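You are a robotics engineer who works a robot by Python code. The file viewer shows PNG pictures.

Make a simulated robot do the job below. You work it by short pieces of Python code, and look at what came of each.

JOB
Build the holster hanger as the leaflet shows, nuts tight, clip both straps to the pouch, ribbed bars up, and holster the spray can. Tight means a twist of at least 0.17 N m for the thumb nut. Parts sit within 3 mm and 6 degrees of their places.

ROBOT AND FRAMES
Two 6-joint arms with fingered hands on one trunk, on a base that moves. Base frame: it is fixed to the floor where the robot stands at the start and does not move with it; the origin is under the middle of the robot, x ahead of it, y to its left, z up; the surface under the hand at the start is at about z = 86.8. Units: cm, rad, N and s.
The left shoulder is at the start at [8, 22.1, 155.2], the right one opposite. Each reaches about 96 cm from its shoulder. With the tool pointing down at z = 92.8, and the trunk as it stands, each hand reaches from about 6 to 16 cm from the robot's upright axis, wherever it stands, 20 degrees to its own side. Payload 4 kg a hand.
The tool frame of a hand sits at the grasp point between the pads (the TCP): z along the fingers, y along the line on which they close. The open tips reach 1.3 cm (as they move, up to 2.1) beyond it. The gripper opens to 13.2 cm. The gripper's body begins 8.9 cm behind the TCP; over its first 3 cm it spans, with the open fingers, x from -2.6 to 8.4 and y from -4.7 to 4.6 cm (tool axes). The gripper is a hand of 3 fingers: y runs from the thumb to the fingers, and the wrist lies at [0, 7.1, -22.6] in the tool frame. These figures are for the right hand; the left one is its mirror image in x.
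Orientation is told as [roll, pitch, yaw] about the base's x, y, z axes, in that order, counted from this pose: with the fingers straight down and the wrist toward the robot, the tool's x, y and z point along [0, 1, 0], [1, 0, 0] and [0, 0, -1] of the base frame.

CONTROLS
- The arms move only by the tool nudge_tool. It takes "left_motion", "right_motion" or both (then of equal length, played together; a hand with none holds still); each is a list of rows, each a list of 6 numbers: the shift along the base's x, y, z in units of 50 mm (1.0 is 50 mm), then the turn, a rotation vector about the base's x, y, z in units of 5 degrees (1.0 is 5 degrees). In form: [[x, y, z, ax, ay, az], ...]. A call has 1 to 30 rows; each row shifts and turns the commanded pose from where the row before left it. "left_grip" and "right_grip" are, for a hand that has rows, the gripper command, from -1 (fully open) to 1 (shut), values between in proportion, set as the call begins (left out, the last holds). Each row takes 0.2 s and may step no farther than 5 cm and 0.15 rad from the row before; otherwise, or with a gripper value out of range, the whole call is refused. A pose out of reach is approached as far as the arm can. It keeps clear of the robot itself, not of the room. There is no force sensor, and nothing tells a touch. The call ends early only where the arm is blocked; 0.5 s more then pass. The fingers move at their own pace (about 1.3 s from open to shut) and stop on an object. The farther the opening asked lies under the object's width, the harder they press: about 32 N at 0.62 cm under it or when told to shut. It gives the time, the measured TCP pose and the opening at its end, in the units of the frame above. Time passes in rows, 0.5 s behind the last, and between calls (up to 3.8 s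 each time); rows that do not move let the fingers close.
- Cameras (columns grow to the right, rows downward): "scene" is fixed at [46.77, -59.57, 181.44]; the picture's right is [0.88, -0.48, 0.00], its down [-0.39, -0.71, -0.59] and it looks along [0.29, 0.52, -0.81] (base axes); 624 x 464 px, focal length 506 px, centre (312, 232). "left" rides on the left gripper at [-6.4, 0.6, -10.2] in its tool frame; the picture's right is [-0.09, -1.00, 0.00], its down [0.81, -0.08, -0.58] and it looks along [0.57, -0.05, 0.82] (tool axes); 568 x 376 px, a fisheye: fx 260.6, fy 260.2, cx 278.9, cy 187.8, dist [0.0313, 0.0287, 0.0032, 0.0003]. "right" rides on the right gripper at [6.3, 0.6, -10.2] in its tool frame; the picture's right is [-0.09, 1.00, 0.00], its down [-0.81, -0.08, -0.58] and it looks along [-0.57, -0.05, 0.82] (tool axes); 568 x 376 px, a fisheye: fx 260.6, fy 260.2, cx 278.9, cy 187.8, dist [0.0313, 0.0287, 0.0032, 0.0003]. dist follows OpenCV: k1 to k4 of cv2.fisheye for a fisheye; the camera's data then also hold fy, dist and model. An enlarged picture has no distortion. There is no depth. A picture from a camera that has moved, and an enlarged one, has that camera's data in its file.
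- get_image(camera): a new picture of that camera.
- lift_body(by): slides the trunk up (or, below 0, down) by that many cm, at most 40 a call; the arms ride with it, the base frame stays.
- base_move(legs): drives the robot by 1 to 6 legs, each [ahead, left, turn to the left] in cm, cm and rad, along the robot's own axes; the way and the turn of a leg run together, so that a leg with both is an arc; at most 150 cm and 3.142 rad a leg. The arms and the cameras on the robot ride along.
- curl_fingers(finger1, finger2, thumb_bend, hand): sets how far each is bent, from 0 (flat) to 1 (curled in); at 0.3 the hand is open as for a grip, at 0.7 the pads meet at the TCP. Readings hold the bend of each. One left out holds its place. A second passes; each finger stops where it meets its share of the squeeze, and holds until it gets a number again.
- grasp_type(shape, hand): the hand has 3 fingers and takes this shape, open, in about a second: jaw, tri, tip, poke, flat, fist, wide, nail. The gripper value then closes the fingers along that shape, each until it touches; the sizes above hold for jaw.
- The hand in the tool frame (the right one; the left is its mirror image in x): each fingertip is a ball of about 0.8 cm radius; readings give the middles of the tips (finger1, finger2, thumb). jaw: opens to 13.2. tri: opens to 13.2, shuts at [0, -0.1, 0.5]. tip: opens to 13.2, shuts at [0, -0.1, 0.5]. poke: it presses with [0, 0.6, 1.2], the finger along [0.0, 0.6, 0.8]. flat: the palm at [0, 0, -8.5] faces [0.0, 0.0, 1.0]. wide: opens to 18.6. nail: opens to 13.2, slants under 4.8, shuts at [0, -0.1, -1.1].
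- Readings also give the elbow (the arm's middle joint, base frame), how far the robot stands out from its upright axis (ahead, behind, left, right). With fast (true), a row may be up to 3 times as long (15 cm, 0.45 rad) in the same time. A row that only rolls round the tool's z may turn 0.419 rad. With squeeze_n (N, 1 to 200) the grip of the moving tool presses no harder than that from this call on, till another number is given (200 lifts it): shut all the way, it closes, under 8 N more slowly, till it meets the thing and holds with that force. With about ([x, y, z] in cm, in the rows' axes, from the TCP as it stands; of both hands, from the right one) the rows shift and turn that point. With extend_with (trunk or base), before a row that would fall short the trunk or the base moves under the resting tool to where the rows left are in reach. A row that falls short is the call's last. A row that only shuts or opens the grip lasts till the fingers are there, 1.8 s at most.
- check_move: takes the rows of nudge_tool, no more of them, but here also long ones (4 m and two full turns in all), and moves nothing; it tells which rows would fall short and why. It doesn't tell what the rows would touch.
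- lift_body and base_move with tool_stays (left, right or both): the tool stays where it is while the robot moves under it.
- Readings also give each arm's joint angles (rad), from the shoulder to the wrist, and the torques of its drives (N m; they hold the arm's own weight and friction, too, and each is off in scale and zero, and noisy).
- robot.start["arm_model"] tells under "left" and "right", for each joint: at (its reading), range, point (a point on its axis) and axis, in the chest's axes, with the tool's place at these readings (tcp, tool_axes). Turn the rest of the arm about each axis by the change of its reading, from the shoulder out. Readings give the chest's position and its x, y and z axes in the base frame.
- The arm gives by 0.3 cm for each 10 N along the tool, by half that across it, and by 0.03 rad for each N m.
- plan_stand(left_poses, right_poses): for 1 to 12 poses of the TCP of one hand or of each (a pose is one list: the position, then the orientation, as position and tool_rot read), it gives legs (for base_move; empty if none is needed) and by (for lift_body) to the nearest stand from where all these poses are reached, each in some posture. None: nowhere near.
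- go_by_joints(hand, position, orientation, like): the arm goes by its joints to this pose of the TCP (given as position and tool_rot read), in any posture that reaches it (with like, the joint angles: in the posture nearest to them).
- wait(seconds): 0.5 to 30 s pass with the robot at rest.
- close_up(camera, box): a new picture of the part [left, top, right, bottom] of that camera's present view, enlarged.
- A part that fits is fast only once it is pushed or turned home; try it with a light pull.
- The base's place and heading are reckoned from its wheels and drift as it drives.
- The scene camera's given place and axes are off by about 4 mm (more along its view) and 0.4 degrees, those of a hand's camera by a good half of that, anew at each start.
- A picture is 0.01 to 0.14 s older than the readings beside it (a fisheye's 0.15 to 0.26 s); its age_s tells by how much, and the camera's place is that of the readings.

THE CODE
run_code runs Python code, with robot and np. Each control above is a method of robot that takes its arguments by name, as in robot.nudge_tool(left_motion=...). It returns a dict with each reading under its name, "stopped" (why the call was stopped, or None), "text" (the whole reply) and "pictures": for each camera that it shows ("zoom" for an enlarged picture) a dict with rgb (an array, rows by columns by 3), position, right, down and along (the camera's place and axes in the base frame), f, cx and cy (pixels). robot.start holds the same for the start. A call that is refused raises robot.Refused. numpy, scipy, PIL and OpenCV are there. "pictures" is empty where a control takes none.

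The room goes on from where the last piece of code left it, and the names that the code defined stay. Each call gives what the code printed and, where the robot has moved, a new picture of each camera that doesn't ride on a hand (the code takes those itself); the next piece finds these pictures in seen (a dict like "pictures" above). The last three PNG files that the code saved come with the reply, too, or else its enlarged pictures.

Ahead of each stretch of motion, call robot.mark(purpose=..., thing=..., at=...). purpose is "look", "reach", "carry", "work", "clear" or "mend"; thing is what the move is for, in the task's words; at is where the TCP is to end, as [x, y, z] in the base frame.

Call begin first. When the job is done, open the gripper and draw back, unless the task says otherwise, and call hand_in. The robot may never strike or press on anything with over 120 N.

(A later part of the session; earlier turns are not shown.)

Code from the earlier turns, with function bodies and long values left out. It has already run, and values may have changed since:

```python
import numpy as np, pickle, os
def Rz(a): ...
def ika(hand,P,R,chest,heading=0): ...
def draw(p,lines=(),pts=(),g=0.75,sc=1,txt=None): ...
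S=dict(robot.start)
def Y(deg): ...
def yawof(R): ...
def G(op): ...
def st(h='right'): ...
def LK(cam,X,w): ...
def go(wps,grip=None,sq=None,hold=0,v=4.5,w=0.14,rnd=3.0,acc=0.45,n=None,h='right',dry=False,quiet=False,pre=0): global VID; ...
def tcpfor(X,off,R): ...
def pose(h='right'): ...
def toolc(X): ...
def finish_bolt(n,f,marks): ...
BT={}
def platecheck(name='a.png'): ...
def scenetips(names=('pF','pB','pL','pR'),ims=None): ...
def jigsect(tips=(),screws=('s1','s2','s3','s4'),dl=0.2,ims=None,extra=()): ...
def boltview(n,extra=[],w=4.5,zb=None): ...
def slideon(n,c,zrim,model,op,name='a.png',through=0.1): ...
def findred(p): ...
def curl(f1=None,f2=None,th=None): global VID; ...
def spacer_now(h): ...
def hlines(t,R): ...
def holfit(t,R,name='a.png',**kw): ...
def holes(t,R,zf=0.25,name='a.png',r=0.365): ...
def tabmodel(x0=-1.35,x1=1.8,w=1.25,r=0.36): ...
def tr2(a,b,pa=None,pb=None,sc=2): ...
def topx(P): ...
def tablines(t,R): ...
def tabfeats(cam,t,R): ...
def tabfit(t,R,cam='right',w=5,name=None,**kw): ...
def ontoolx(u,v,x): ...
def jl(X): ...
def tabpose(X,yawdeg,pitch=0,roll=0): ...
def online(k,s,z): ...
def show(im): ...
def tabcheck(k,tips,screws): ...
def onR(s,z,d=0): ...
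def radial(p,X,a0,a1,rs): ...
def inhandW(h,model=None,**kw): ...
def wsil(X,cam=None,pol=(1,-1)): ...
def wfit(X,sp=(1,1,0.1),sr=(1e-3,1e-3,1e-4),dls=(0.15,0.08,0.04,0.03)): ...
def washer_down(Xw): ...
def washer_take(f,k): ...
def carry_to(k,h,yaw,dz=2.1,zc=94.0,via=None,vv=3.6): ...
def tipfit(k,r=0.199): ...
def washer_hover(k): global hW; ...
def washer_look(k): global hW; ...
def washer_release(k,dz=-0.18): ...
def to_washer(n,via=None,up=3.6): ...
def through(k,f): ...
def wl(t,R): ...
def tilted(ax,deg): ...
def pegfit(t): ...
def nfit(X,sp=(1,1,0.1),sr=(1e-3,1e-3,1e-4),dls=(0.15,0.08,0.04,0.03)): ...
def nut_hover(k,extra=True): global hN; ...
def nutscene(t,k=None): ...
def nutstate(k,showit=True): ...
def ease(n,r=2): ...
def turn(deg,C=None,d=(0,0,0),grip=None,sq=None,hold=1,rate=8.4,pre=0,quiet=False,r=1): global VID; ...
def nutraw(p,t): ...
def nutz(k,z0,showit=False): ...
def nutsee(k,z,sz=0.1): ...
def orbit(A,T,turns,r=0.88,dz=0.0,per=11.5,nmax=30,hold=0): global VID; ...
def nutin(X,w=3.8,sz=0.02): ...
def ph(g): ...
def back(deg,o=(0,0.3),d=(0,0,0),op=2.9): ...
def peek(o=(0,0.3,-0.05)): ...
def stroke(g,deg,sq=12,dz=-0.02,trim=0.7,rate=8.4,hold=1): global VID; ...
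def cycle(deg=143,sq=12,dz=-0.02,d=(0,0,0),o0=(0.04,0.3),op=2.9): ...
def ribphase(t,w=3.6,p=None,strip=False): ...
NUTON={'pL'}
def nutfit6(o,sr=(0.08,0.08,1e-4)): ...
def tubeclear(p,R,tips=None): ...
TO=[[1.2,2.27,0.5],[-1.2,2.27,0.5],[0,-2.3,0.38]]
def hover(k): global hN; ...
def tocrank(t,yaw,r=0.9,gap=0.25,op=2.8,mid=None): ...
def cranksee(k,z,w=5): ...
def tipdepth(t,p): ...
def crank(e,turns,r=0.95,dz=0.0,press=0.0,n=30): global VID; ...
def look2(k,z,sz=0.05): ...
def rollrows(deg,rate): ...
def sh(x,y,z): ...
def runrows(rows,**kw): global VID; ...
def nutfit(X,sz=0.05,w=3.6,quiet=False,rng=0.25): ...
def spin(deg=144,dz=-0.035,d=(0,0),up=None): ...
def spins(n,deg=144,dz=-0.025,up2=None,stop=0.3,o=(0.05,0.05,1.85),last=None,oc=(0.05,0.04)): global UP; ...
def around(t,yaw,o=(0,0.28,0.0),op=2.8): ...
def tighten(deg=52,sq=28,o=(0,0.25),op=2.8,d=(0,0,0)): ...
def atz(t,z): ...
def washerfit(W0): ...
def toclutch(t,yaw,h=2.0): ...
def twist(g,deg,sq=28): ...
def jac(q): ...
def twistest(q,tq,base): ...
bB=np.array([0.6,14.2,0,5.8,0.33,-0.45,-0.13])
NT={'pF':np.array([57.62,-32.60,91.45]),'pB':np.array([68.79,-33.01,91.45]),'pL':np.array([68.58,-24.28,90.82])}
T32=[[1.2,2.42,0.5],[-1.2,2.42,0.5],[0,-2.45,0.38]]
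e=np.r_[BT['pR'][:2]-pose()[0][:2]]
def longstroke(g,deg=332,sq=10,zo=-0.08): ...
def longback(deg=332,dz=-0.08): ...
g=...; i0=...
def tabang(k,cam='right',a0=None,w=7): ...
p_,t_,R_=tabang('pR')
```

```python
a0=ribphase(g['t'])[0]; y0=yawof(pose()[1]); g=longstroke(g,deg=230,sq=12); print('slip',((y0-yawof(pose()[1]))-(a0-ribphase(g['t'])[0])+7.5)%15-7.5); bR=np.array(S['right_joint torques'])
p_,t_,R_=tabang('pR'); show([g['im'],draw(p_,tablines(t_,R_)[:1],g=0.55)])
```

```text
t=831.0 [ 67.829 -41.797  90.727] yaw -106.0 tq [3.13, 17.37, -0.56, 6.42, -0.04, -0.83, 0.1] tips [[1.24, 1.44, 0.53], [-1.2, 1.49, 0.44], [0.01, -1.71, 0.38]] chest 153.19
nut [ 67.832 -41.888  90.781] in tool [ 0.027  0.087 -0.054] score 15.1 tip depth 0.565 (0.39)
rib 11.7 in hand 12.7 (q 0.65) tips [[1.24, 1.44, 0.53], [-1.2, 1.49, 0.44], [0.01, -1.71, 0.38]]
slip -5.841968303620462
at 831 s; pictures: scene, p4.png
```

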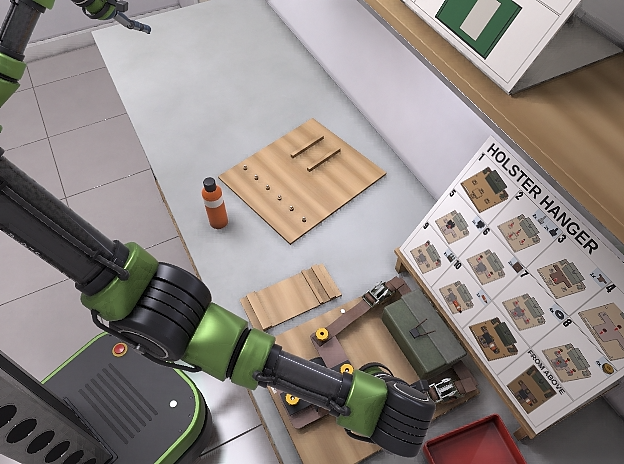

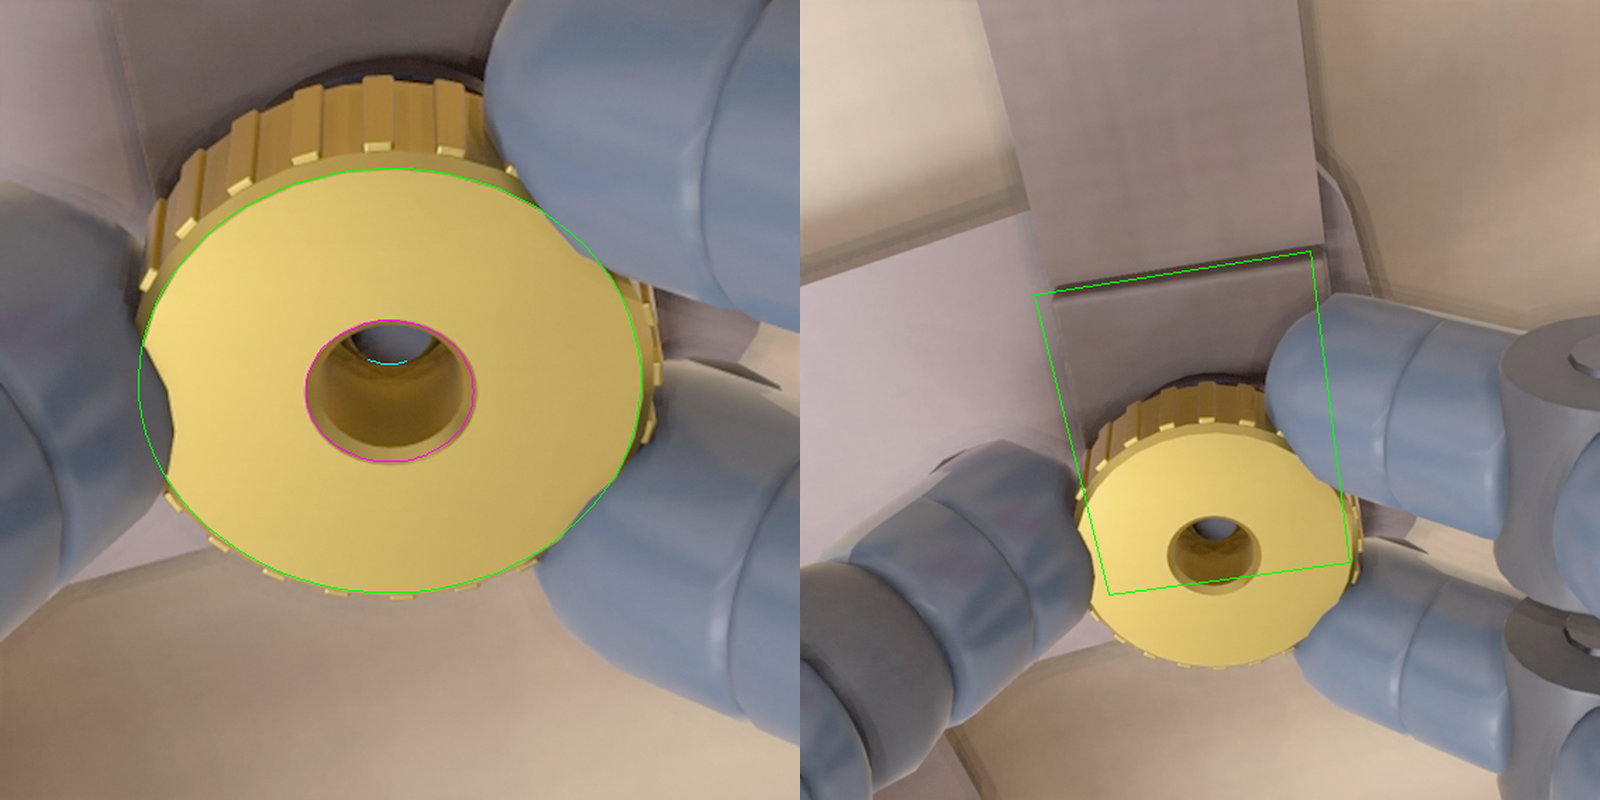

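```python
def tw(g,deg,rate=7):
    a0=ribphase(g['t'])[0]; r0=S['right_tool_rot'][2]
    turn(-deg,C=g['t'],grip=1,sq=40,rate=rate,hold=0,pre=1 if deg>20 else 0); wu=(S['right_tool_rot'][2]-(r0-np.radians(deg))+np.pi)%(2*np.pi)-np.pi
    g=peek((0,0.12,-0.06)); print('wind-up %.4f nut turned (mod 15) %.1f hand %.1f'%(wu,(a0-ribphase(g['t'])[0])%15,deg%15)); return g
g=tw(g,85); i0=g['im']; twistest(S['right_joint angles'],S['right_joint torques'],np.array([0.3,13.0,0,7.6,0.0,0.7,-0.14]))
g=tw(g,11,rate=4); twistest(S['right_joint angles'],S['right_joint torques'],np.array([0.3,13.0,0,7.6,0.0,0.7,-0.14])); show([i0,g['im']])
```

```text
t=834.5 [ 67.984 -41.946  90.752] yaw 168.9 open 1.79 tq [1.27, 13.97, -0.32, 7.86, 0.01, 0.86, -0.26] q [1.157, 0.216, 0.0, 1.344, 0.461, -1.014, 2.382] chest 153.32
nut [ 67.829 -41.909  90.888] in tool [-0.008  0.159 -0.135] score 20.1 tip depth 0.550 (0.46)
rib 4.3 in hand 0.4 (q 0.72) tips [[1.16, 1.43, 0.43], [-1.13, 1.43, 0.39], [-0.05, -1.64, 0.31]]
wind-up -0.0037 nut turned (mod 15) 7.5 hand 10.0
F [-0.6 -0.9  1.1] T [ 0.02 -0.04  0.04] twist -0.04 +- 0.13
t=835.7 [ 67.986 -41.978  90.809] yaw 157.8 open 1.72 tq [1.85, 13.48, -0.28, 8.55, -0.46, 1.27, -0.33] q [1.131, 0.199, 0.0, 1.37, 0.316, -0.937, 2.634] chest 153.32
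nut [ 67.837 -41.899  90.934] in tool [-0.017  0.169 -0.125] score 19.5 tip depth 0.540 (0.47)
rib 8.7 in hand 0.9 (q 0.77) tips [[1.16, 1.43, 0.43], [-1.24, 1.49, 0.45], [-0.05, -1.64, 0.31]]
wind-up -0.0000 nut turned (mod 15) 10.6 hand 11.0
F [-1.3 -2.7  0.2] T [-0.01 -0.02 -0.1 ] twist 0.10 +- 0.13
at 836 s; pictures: scene, p5.png
```

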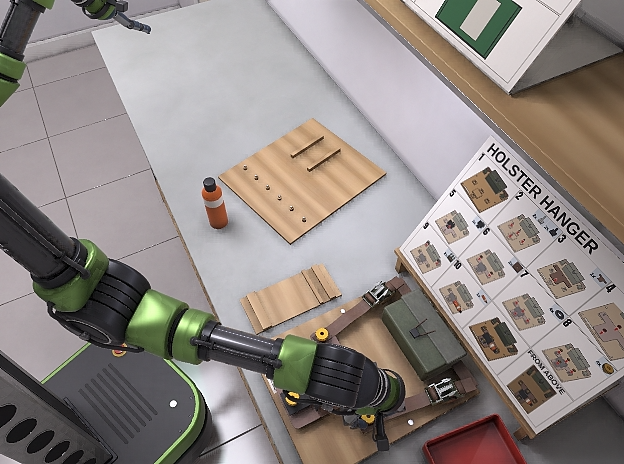

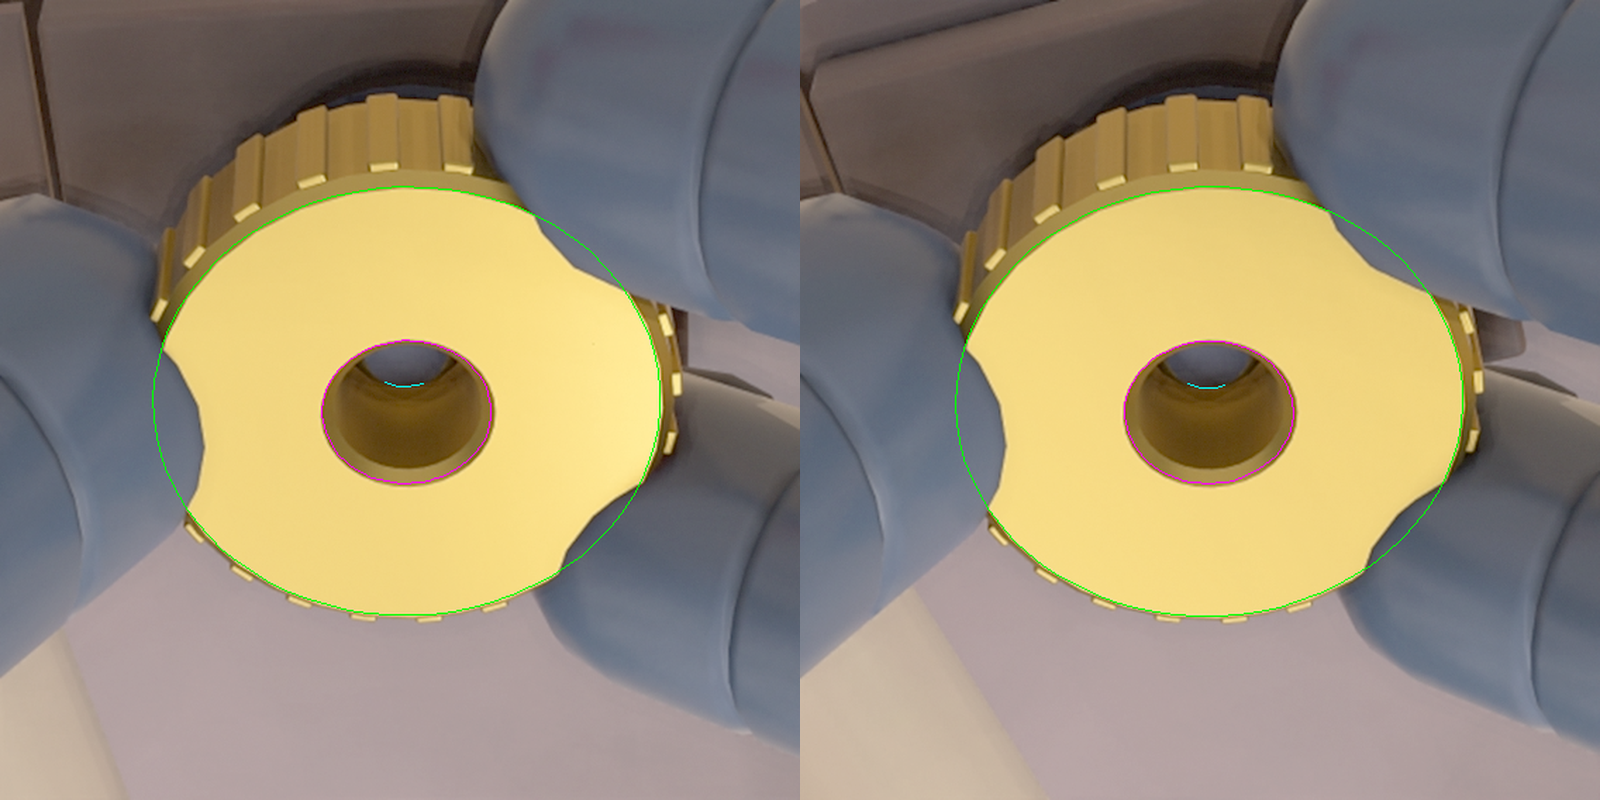

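```python
p,R=pose(); back(100,o=(0,0.15),op=3.0,d=Y(-102)@[0,-0.12,0]); g=peek((0,0.28,-0.06)); print(S['right_joint torques'])
bR=np.array([0.6,15.5,0,6.6,0.2,-0.3,-0.13])
g=twist(g,40,sq=40); twistest(S['right_joint angles'],S['right_joint torques'],bR); show(g['pair'])
```

```text
t=840.4 [ 67.753 -41.719  90.82 ] yaw -102.5 open 3.16 tq [0.08, 18.29, -0.8, 6.07, 0.29, -0.46, -0.08] q [1.185, 0.531, 0.0, 0.873, 0.564, -1.817, 0.967] chest 153.32
nut [ 67.891 -41.859  90.811] in tool [0.166 0.107 0.009] score 13.6 tip depth 0.540 (0.42)
rib 9.4 in hand 6.9 (q 0.68) tips [[1.16, 2.21, 0.46], [-1.22, 2.36, 0.55], [-0.04, -2.43, 0.39]]
[0.08, 18.29, -0.8, 6.07, 0.29, -0.46, -0.08]
t=843.9 [ 67.83  -41.448  90.663] yaw -142.42 open 1.97 tq [0.28, 19.57, -0.93, 7.75, 0.41, 1.49, -0.5] J7 1.557
nut [ 67.786 -41.811  90.788] in tool [ 0.26   0.256 -0.127] score 24.9 tip depth 0.540 (0.45)
rib 6.8 in hand 14.2 (q 0.99) tips [[1.19, 1.76, 0.48], [-1.19, 1.26, 0.38], [-0.03, -1.52, 0.21]]
wind-up 0.0021 nut turned (mod 15) 2.6; hand 9.9; slip 7.3
F [ 4.1 -6.  -1.9] T [-0.01  0.03 -0.34] twist 0.34 +- 0.12
at 844 s; pictures: scene, p6.png
```

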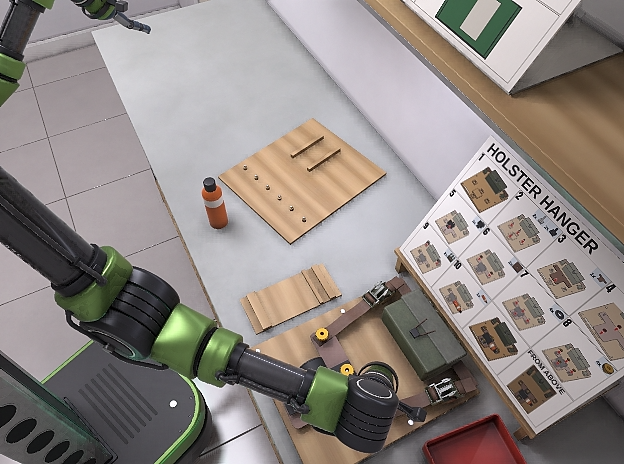

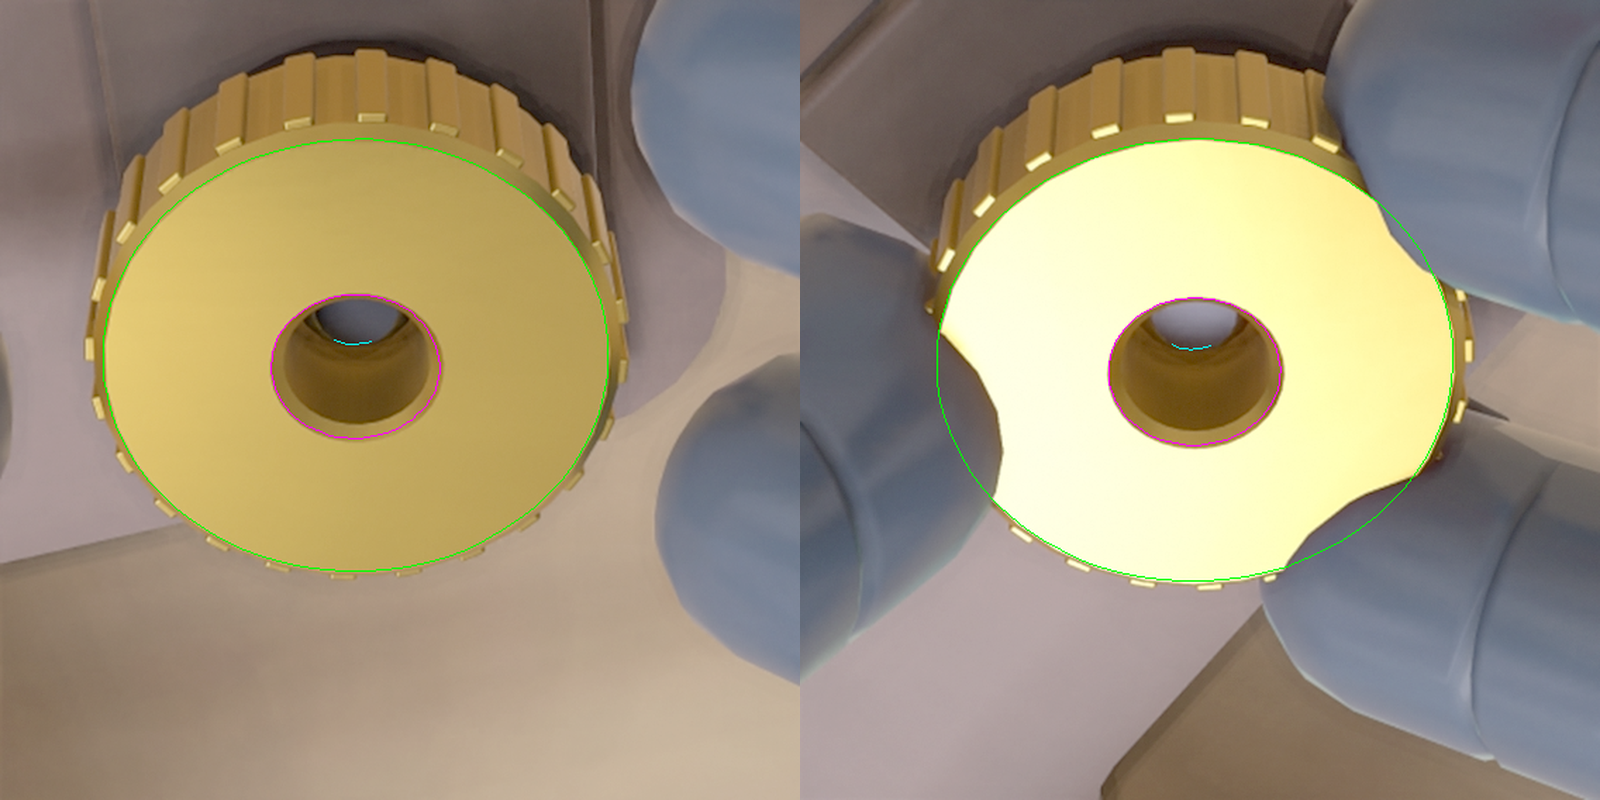

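```python
def tw2(g,deg,d=(0,0,0),base=None,rate=4):
    a0=ribphase(g['t'])[0]; r0=S['right_tool_rot'][2]; o=toolc(g['t'])
    turn(-deg,C=g['t'],d=d,rate=rate,hold=0); wu=(S['right_tool_rot'][2]-(r0-np.radians(deg))+np.pi)%(2*np.pi)-np.pi
    g=peek(o); print('wind-up %.4f nut turned (mod 15) %.1f hand %.1f'%(wu,(a0-ribphase(g['t'])[0])%15,deg%15)); twistest(S['right_joint angles'],S['right_joint torques'],base); return g
i0=g['im']; bR=np.array([0.6,15.0,0,7.0,0.15,0.1,-0.13]); g=tw2(g,12,d=pose()[1]@[0.15,0,0],base=bR); show([i0,g['im']])
```

```text
t=845.2 [ 67.936 -41.654  90.665] yaw -154.4 open 1.94 tq [0.85, 18.27, -0.33, 8.71, 0.47, 1.25, -0.4] q [1.204, 0.321, 0.0, 1.196, 0.691, -1.361, 1.737] chest 153.24
nut [ 67.759 -41.877  90.775] in tool [ 0.125  0.256 -0.111] score 23.2 tip depth 0.580 (0.45)
rib 5.1 in hand 9.5 (q 0.24) tips [[1.19, 1.58, 0.44], [-1.23, 1.47, 0.38], [-0.03, -1.52, 0.21]]
wind-up -0.0016 nut turned (mod 15) 1.8 hand 12.0
F [ 2.4 -4.1  1.1] T [-0.   -0.02 -0.17] twist 0.17 +- 0.12
at 845 s; pictures: scene, p7.png
```

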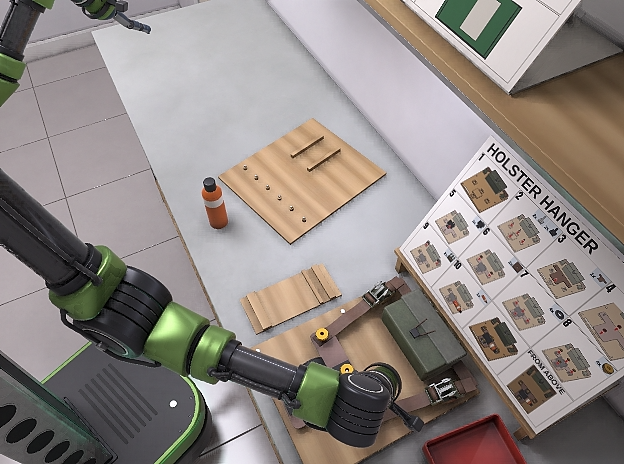

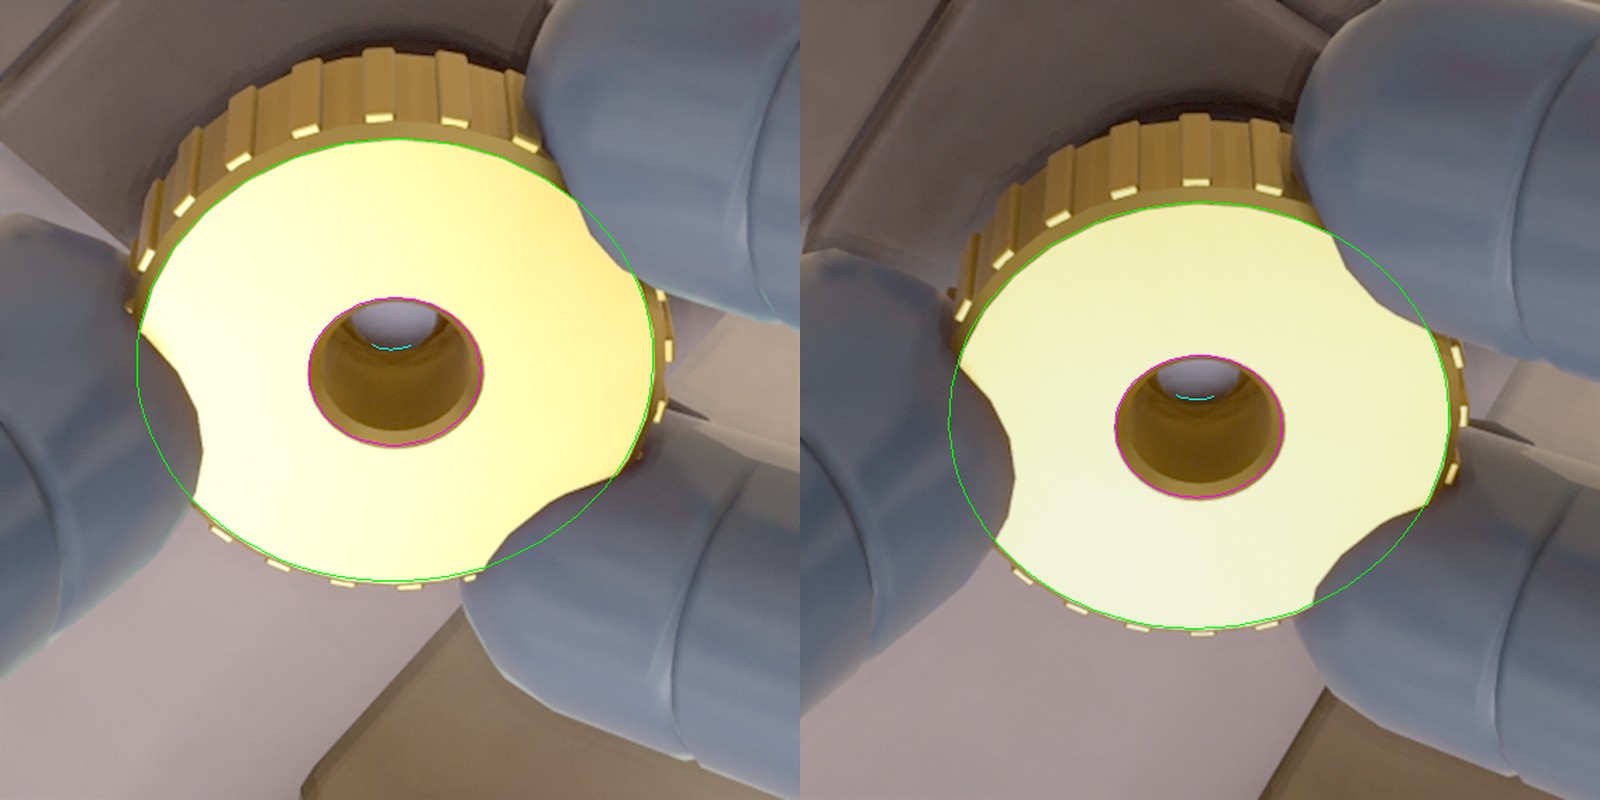

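```python
i0=g['im']; print(ph(g)); g=tw2(g,7.5,base=bR); show([i0,g['im']])
```

```text
rib 5.0 in hand 9.5 (q 0.24)
t=846.4 [ 68.091 -41.8    90.683] yaw -161.7 open 1.96 tq [0.44, 15.71, -0.78, 7.89, 0.68, 0.91, -0.14] q [1.199, 0.302, 0.0, 1.225, 0.668, -1.288, 1.85] chest 153.24
nut [ 67.826 -41.898  90.757] in tool [ 0.01   0.283 -0.074] score 24.2 tip depth 0.580 (0.45)
rib 6.7 in hand 3.4 (q 0.83) tips [[1.22, 1.55, 0.42], [-1.22, 1.6, 0.4], [-0.03, -1.52, 0.21]]
wind-up 0.0049 nut turned (mod 15) 13.4 hand 7.5
F [ 2.8 -2.1 -0.4] T [-0.   -0.04 -0.26] twist 0.26 +- 0.12
at 846 s; pictures: scene, p8.png
```

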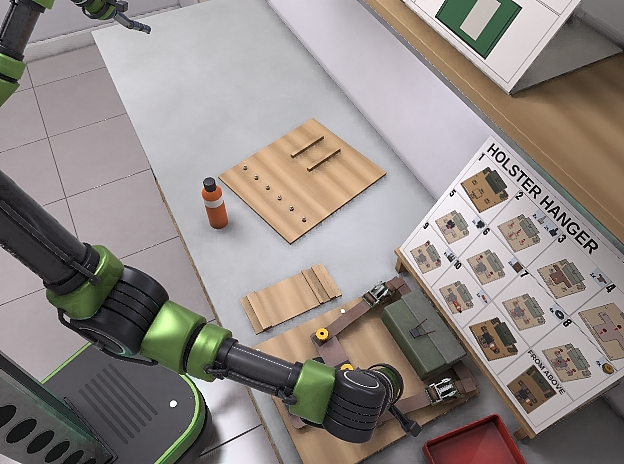

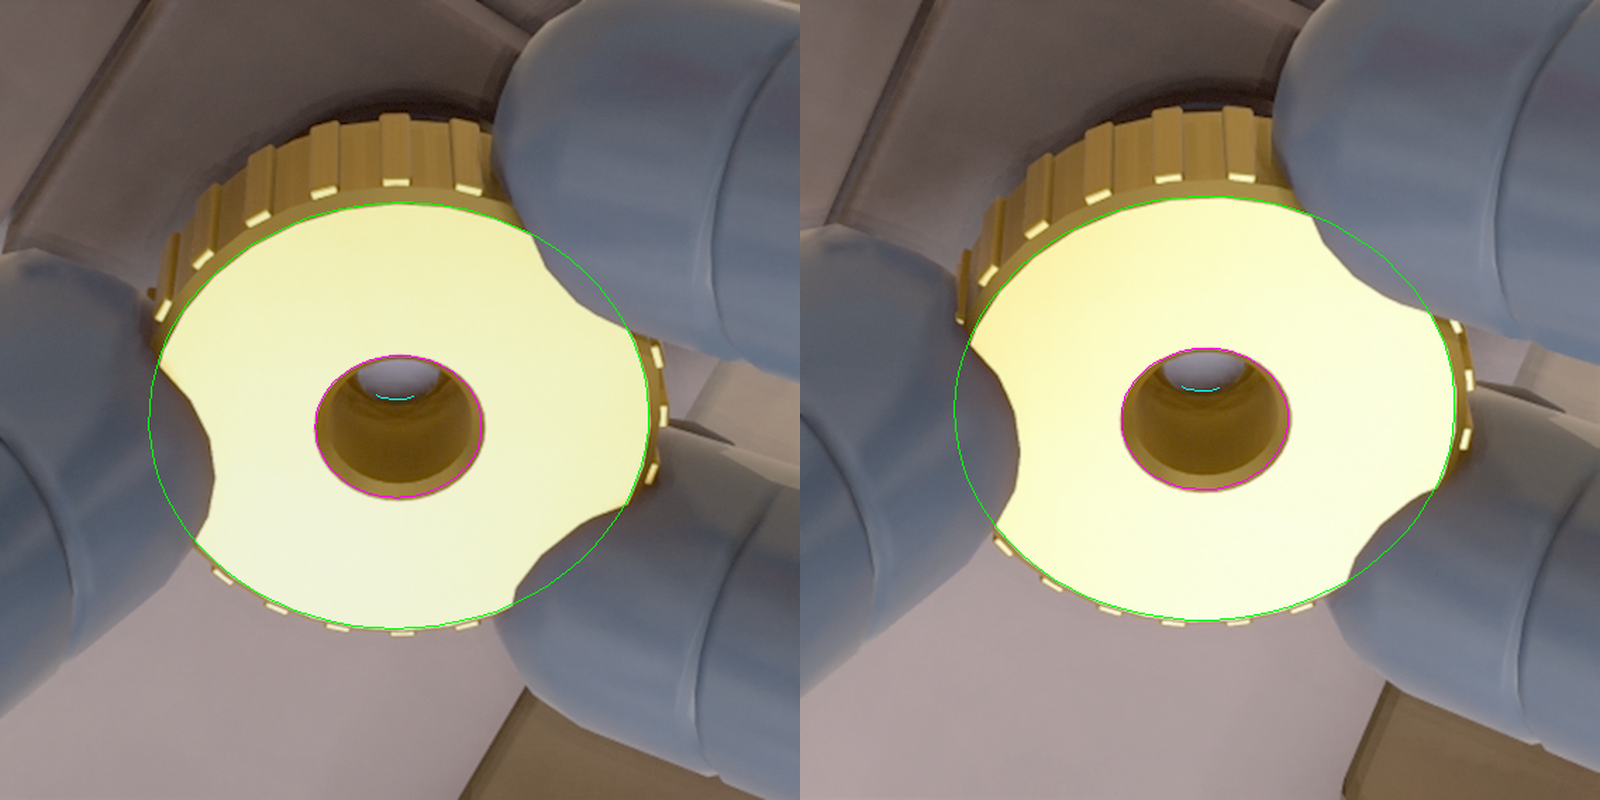

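```python
NUTON.add('pR'); NT['pR']=np.array([67.81,-41.88,90.8]); ch=np.array([14.65,10.95,153.3])
for k in('pB','pF'):
    for z in(91.4,93.3,95.6):
        print(k,z,' '.join('%d:%.2f'%(y,ika('right',np.r_[NT[k][:2],z],Y(y),ch,0.344)[0][1]) for y in range(-140,-70,8)))
```

```text
pB 91.4 -140:0.52 -132:0.44 -124:0.36 -116:0.28 -108:0.21 -100:0.15 -92:0.08 -84:0.03 -76:-0.02
pB 93.3 -140:0.48 -132:0.40 -124:0.32 -116:0.24 -108:0.17 -100:0.10 -92:0.03 -84:-0.02 -76:-0.07
pB 95.6 -140:0.43 -132:0.35 -124:0.27 -116:0.19 -108:0.11 -100:0.04 -92:-0.02 -84:-0.08 -76:-0.14
pF 91.4 -140:0.37 -132:0.28 -124:0.20 -116:0.12 -108:0.05 -100:-0.02 -92:-0.08 -84:-0.13 -76:-0.18
pF 93.3 -140:0.32 -132:0.24 -124:0.16 -116:0.08 -108:0.00 -100:-0.06 -92:-0.13 -84:-0.18 -76:-0.23
pF 95.6 -140:0.27 -132:0.19 -124:0.11 -116:0.03 -108:-0.05 -100:-0.12 -92:-0.18 -84:-0.24 -76:-0.29
at 846 s; pictures: none, as the robot has not moved
```

```python
p,R=pose(); R1=Y(-93); tp=tcpfor(NT['pB'],[0,0.28,1.9],R1)
W=[(np.r_[p[:2],93.2],Y(-150)),(np.r_[tp[:2]+[0.3,-0.8],93.7],Y(-102)),(tp,R1)]; kw=dict(v=[1.0,2.5,0.8],rnd=[0.8,0.6])
P,RR,mg=go(W,dry=True,**kw); print(mg.round(2),np.round([tubeclear(a,b.as_matrix(),TO) for a,b in zip(P,RR)],1))
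robot.mark(purpose='reach',thing='thumb nut',at=(tp-[0,0,1.9]).tolist())
go(W,grip=G(2.95),sq=200,pre=3,hold=1,**kw); st()
g=nutfit(NT['pB'],sz=0.15); print(ph(g)); i0=g['im']
robot.mark(purpose='work',thing='thumb nut',at=(NT['pB']+[0,0,-0.05]).tolist())
g=around(atz(g['t'],g['t'][2]-0.1),-90,o=(0,0.28,-0.06),op=2.95); show([i0,g['im']])
```

```text
rows 12 margin 0.04 can 32.4 every row is in reach
[0.67 0.67 0.65 0.59 0.51 0.43 0.36 0.29 0.23 0.16 0.1  0.06 0.04] [3.8 3.8 4.  4.2 3.8 2.9 2.1 1.4 1.  1.2 1.5 1.4 1.4]
rows 16 margin 0.04 can 32.4 every row is in reach
t=850.6 at [ 68.844 -32.731  93.489] err [ 0.039 -0.001  0.139] rot err [ 0.05 -0.15 -0.35] yaw -93.3 open 3.04 chest z 153.38
t=850.6 [ 68.844 -32.731  93.489] rpy [  0.17   0.06 -93.33] open 3.04 tips [[1.22, 2.24, 0.51], [-1.23, 2.28, 0.49], [-0.02, -2.38, 0.37]] bend [0.61, 0.61, 0.61] chest [14.76, 10.91, 153.38]
nut [ 68.779 -33.01   91.534] in tool [-0.053  0.284  1.954] score 12.0 tip depth 0.505 (0.35)
rib 7.4 in hand 10.8 (q 0.84)
tube 0.9637113357180599
rows 7 margin 0.03 can 32.4 every row is in reach
t=852.3 at [ 68.802 -32.713  91.296] err [ 0.075  0.011 -0.078] rot err [ 0.1  -0.07  0.1 ] yaw -89.9 open 3.04 chest z 153.38
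nut [ 68.779 -33.035  91.363] in tool [-0.024  0.322 -0.067] score 12.7 tip depth 0.520 (0.37)
rib 7.1 in hand 7.0 (q 0.86) tips [[1.22, 2.24, 0.51], [-1.23, 2.28, 0.49], [-0.02, -2.38, 0.37]]
at 852 s; pictures: scene, p9.png
```

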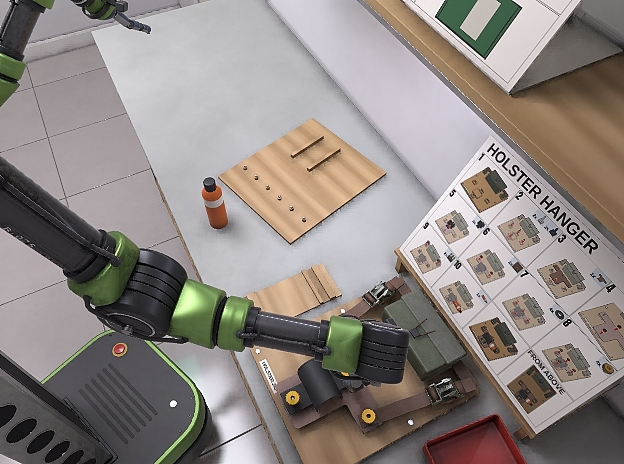

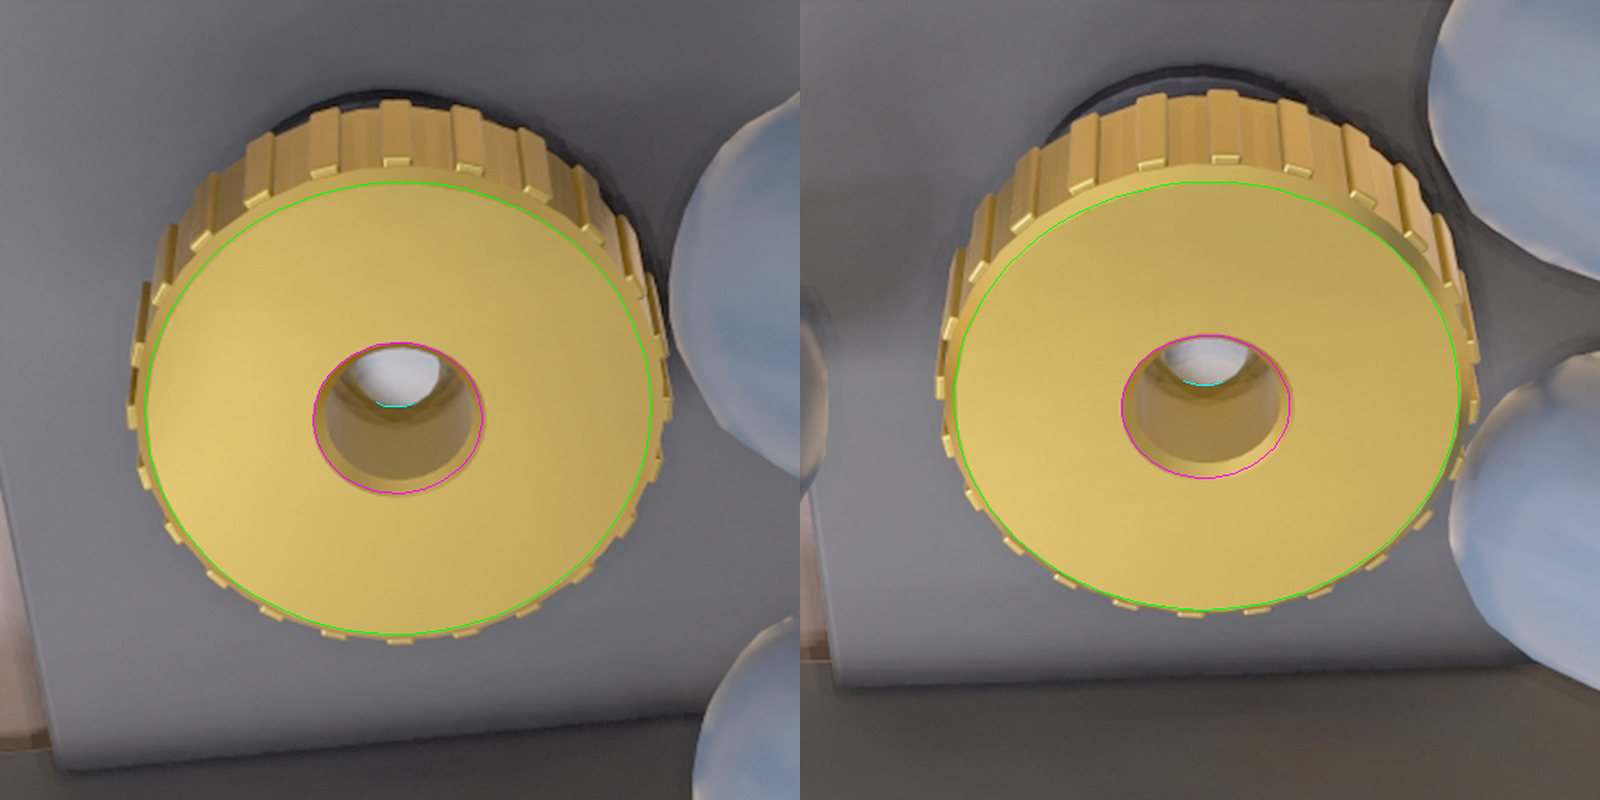

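```python
g=twist(g,22.5,sq=40); twistest(S['right_joint angles'],S['right_joint torques'],bB); show(g['pair'])
```

```text
t=855.3 [ 69.09  -32.829  91.367] yaw -112.42 open 1.85 tq [1.18, 12.64, -0.41, 6.48, 0.25, -0.8, 0.31] J7 1.299
nut [ 68.791 -33.076  91.561] in tool [-0.183  0.343 -0.193] score 16.1 tip depth 0.535 (0.43)
rib 0.1 in hand 7.5 (q 0.83) tips [[1.15, 1.45, 0.36], [-1.3, 1.68, 0.53], [0.03, -1.45, 0.18]]
wind-up -0.0003 nut turned (mod 15) 6.9; hand 7.5; slip 0.6
F [-1.9  1.6  1.7] T [-0.   -0.   -0.29] twist 0.29 +- 0.12
at 855 s; pictures: scene, p10.png
```

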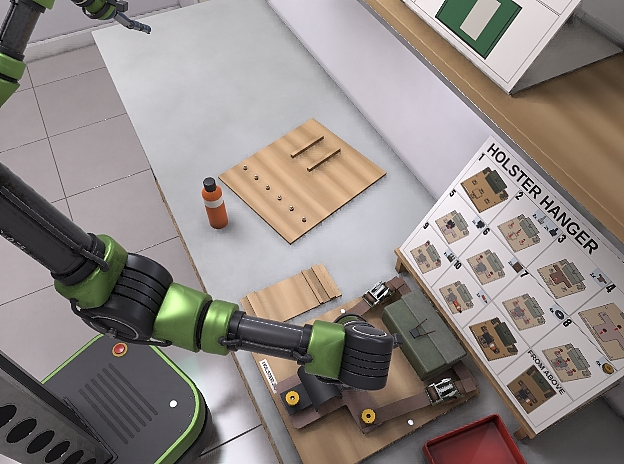

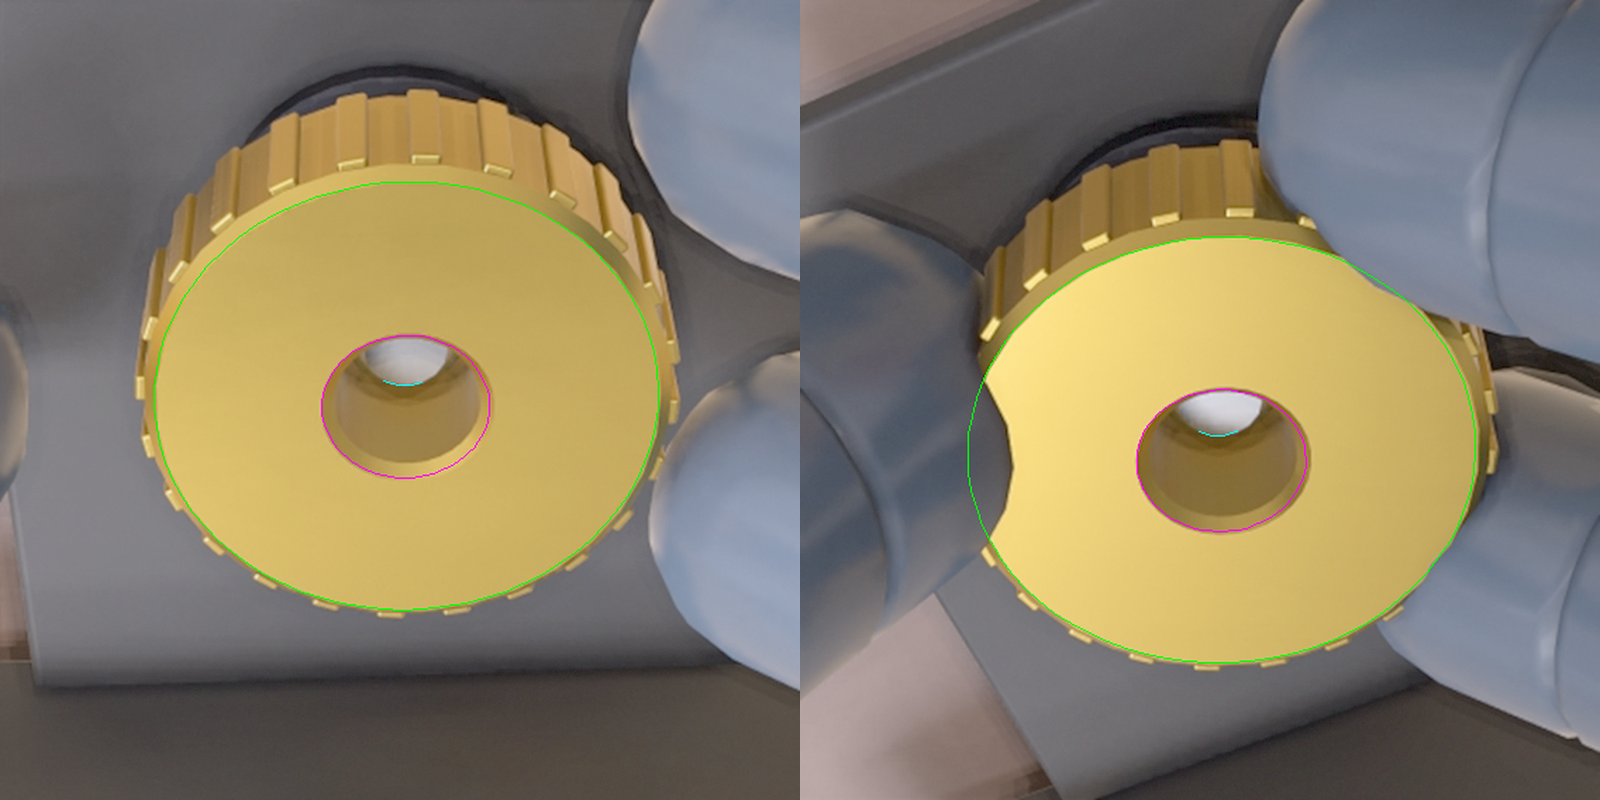

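```python
print(tubeclear(tcpfor(g['t'],toolc(g['t']),Y(-118.5)),Y(-118.5)))
i0=g['im']; g=tw2(g,6,base=bB,rate=3.1); show([i0,g['im']])
```

```text
0.21325762836087925
t=856.3 [ 69.074 -32.87   91.334] yaw -118.1 open 1.85 tq [0.31, 12.18, -0.93, 6.7, 0.27, -0.91, 0.52] q [1.065, 0.281, 0.0, 1.276, 0.682, -1.703, 1.379] chest 153.38
nut [ 68.74  -33.069  91.556] in tool [-0.201  0.334 -0.222] score 19.2 tip depth 0.535 (0.46)
rib 12.5 in hand 10.5 (q 0.78) tips [[1.15, 1.45, 0.36], [-1.3, 1.68, 0.53], [0.03, -1.45, 0.18]]
wind-up 0.0057 nut turned (mod 15) 2.7 hand 6.0
F [-1.7  2.9  1.7] T [-0.03  0.05 -0.43] twist 0.43 +- 0.12
at 856 s; pictures: scene, p11.png
```

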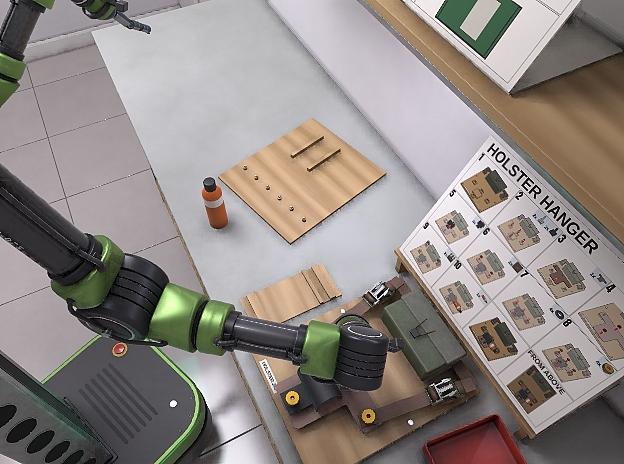

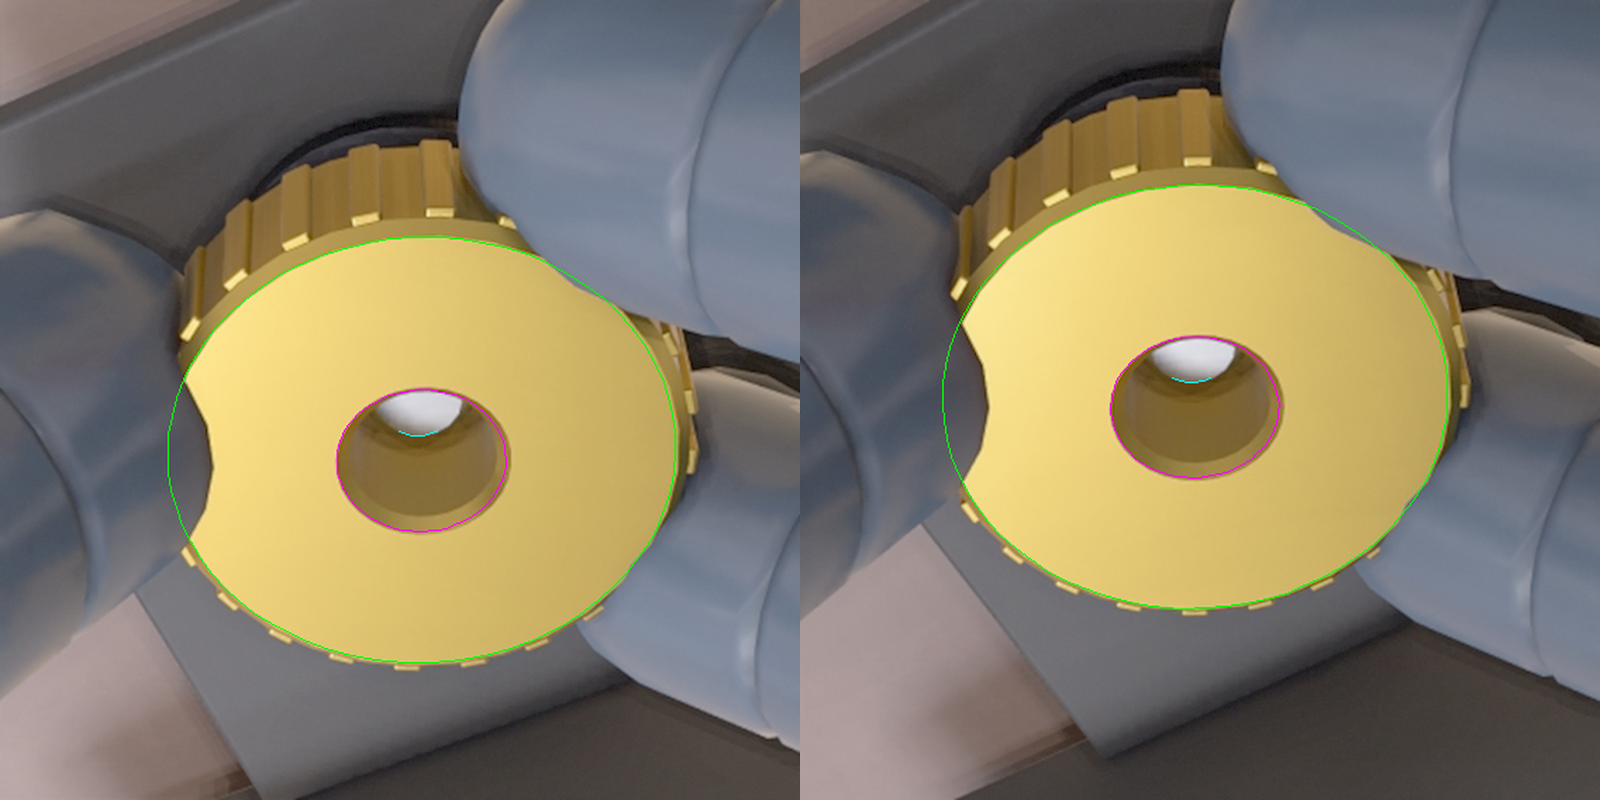

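```python
p,R=pose(); R1=Y(-111); tp=tcpfor(NT['pF'],[0,0.28,1.9],R1)
W=[(np.r_[p[:2]+[0.15,0],95.6],Y(-114)),(np.r_[tp[:2]+[0.3,0],95.6],Y(-118)),(tp,R1)]; kw=dict(v=[1.2,3,1.0],rnd=[1.2,1.2])
P,RR,mg=go(W,dry=True,**kw); print(mg.round(2),np.round([tubeclear(a,b.as_matrix(),TO) for a,b in zip(P,RR)],1))
robot.mark(purpose='reach',thing='thumb nut',at=(tp-[0,0,1.9]).tolist())
go(W,grip=G(2.7),sq=200,pre=3,hold=1,**kw); st()
g=nutfit(NT['pF'],sz=0.15); print(ph(g)); i0=g['im']
robot.mark(purpose='work',thing='thumb nut',at=(NT['pF']+[0,0,-0.05]).tolist())
g=around(atz(g['t'],g['t'][2]-0.1),-104.5,o=(0,0.28,-0.06),op=3.05); show([i0,g['im']])
```

```text
rows 11 margin 0.03 can 32.0 every row is in reach
[0.31 0.3  0.27 0.23 0.19 0.15 0.12 0.09 0.06 0.04 0.04 0.03] [0.  0.2 0.7 1.2 1.9 1.2 0.9 1.  2.1 1.9 1.7 1.6]
rows 15 margin 0.03 can 32.0 every row is in reach
t=860.3 at [ 57.553 -32.231  93.393] err [-0.167  0.107  0.043] rot err [ 0.24 -0.17 -0.33] yaw -111.3 open 2.67 chest z 153.32
t=860.3 [ 57.553 -32.231  93.393] rpy [   0.17    0.29 -111.38] open 2.67 tips [[1.2, 2.14, 0.6], [-1.24, 2.1, 0.48], [0.0, -2.2, 0.43]] bend [0.62, 0.62, 0.62] chest [14.63, 10.87, 153.32]
nut [ 57.581 -32.571  91.464] in tool [0.147 0.316 1.927] score 16.2 tip depth 0.505 (0.41)
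rib 6.8 in hand 13.2 (q 0.81)
tube 1.3863685120578508
rows 8 margin -0.02 can 32.3 every row is in reach
t=862.2 at [ 57.667 -32.4    91.296] err [ 0.062 -0.121 -0.008] rot err [-0.17  0.18 -2.32] yaw -106.8 open 3.04 chest z 153.32
nut [ 57.641 -32.674  91.468] in tool [ 0.055  0.27  -0.171] score 12.6 tip depth 0.540 (0.45)
rib 6.3 in hand 8.1 (q 0.62) tips [[1.2, 2.28, 0.6], [-1.21, 2.3, 0.49], [-0.04, -2.44, 0.46]]
at 862 s; pictures: scene, p0.png
```

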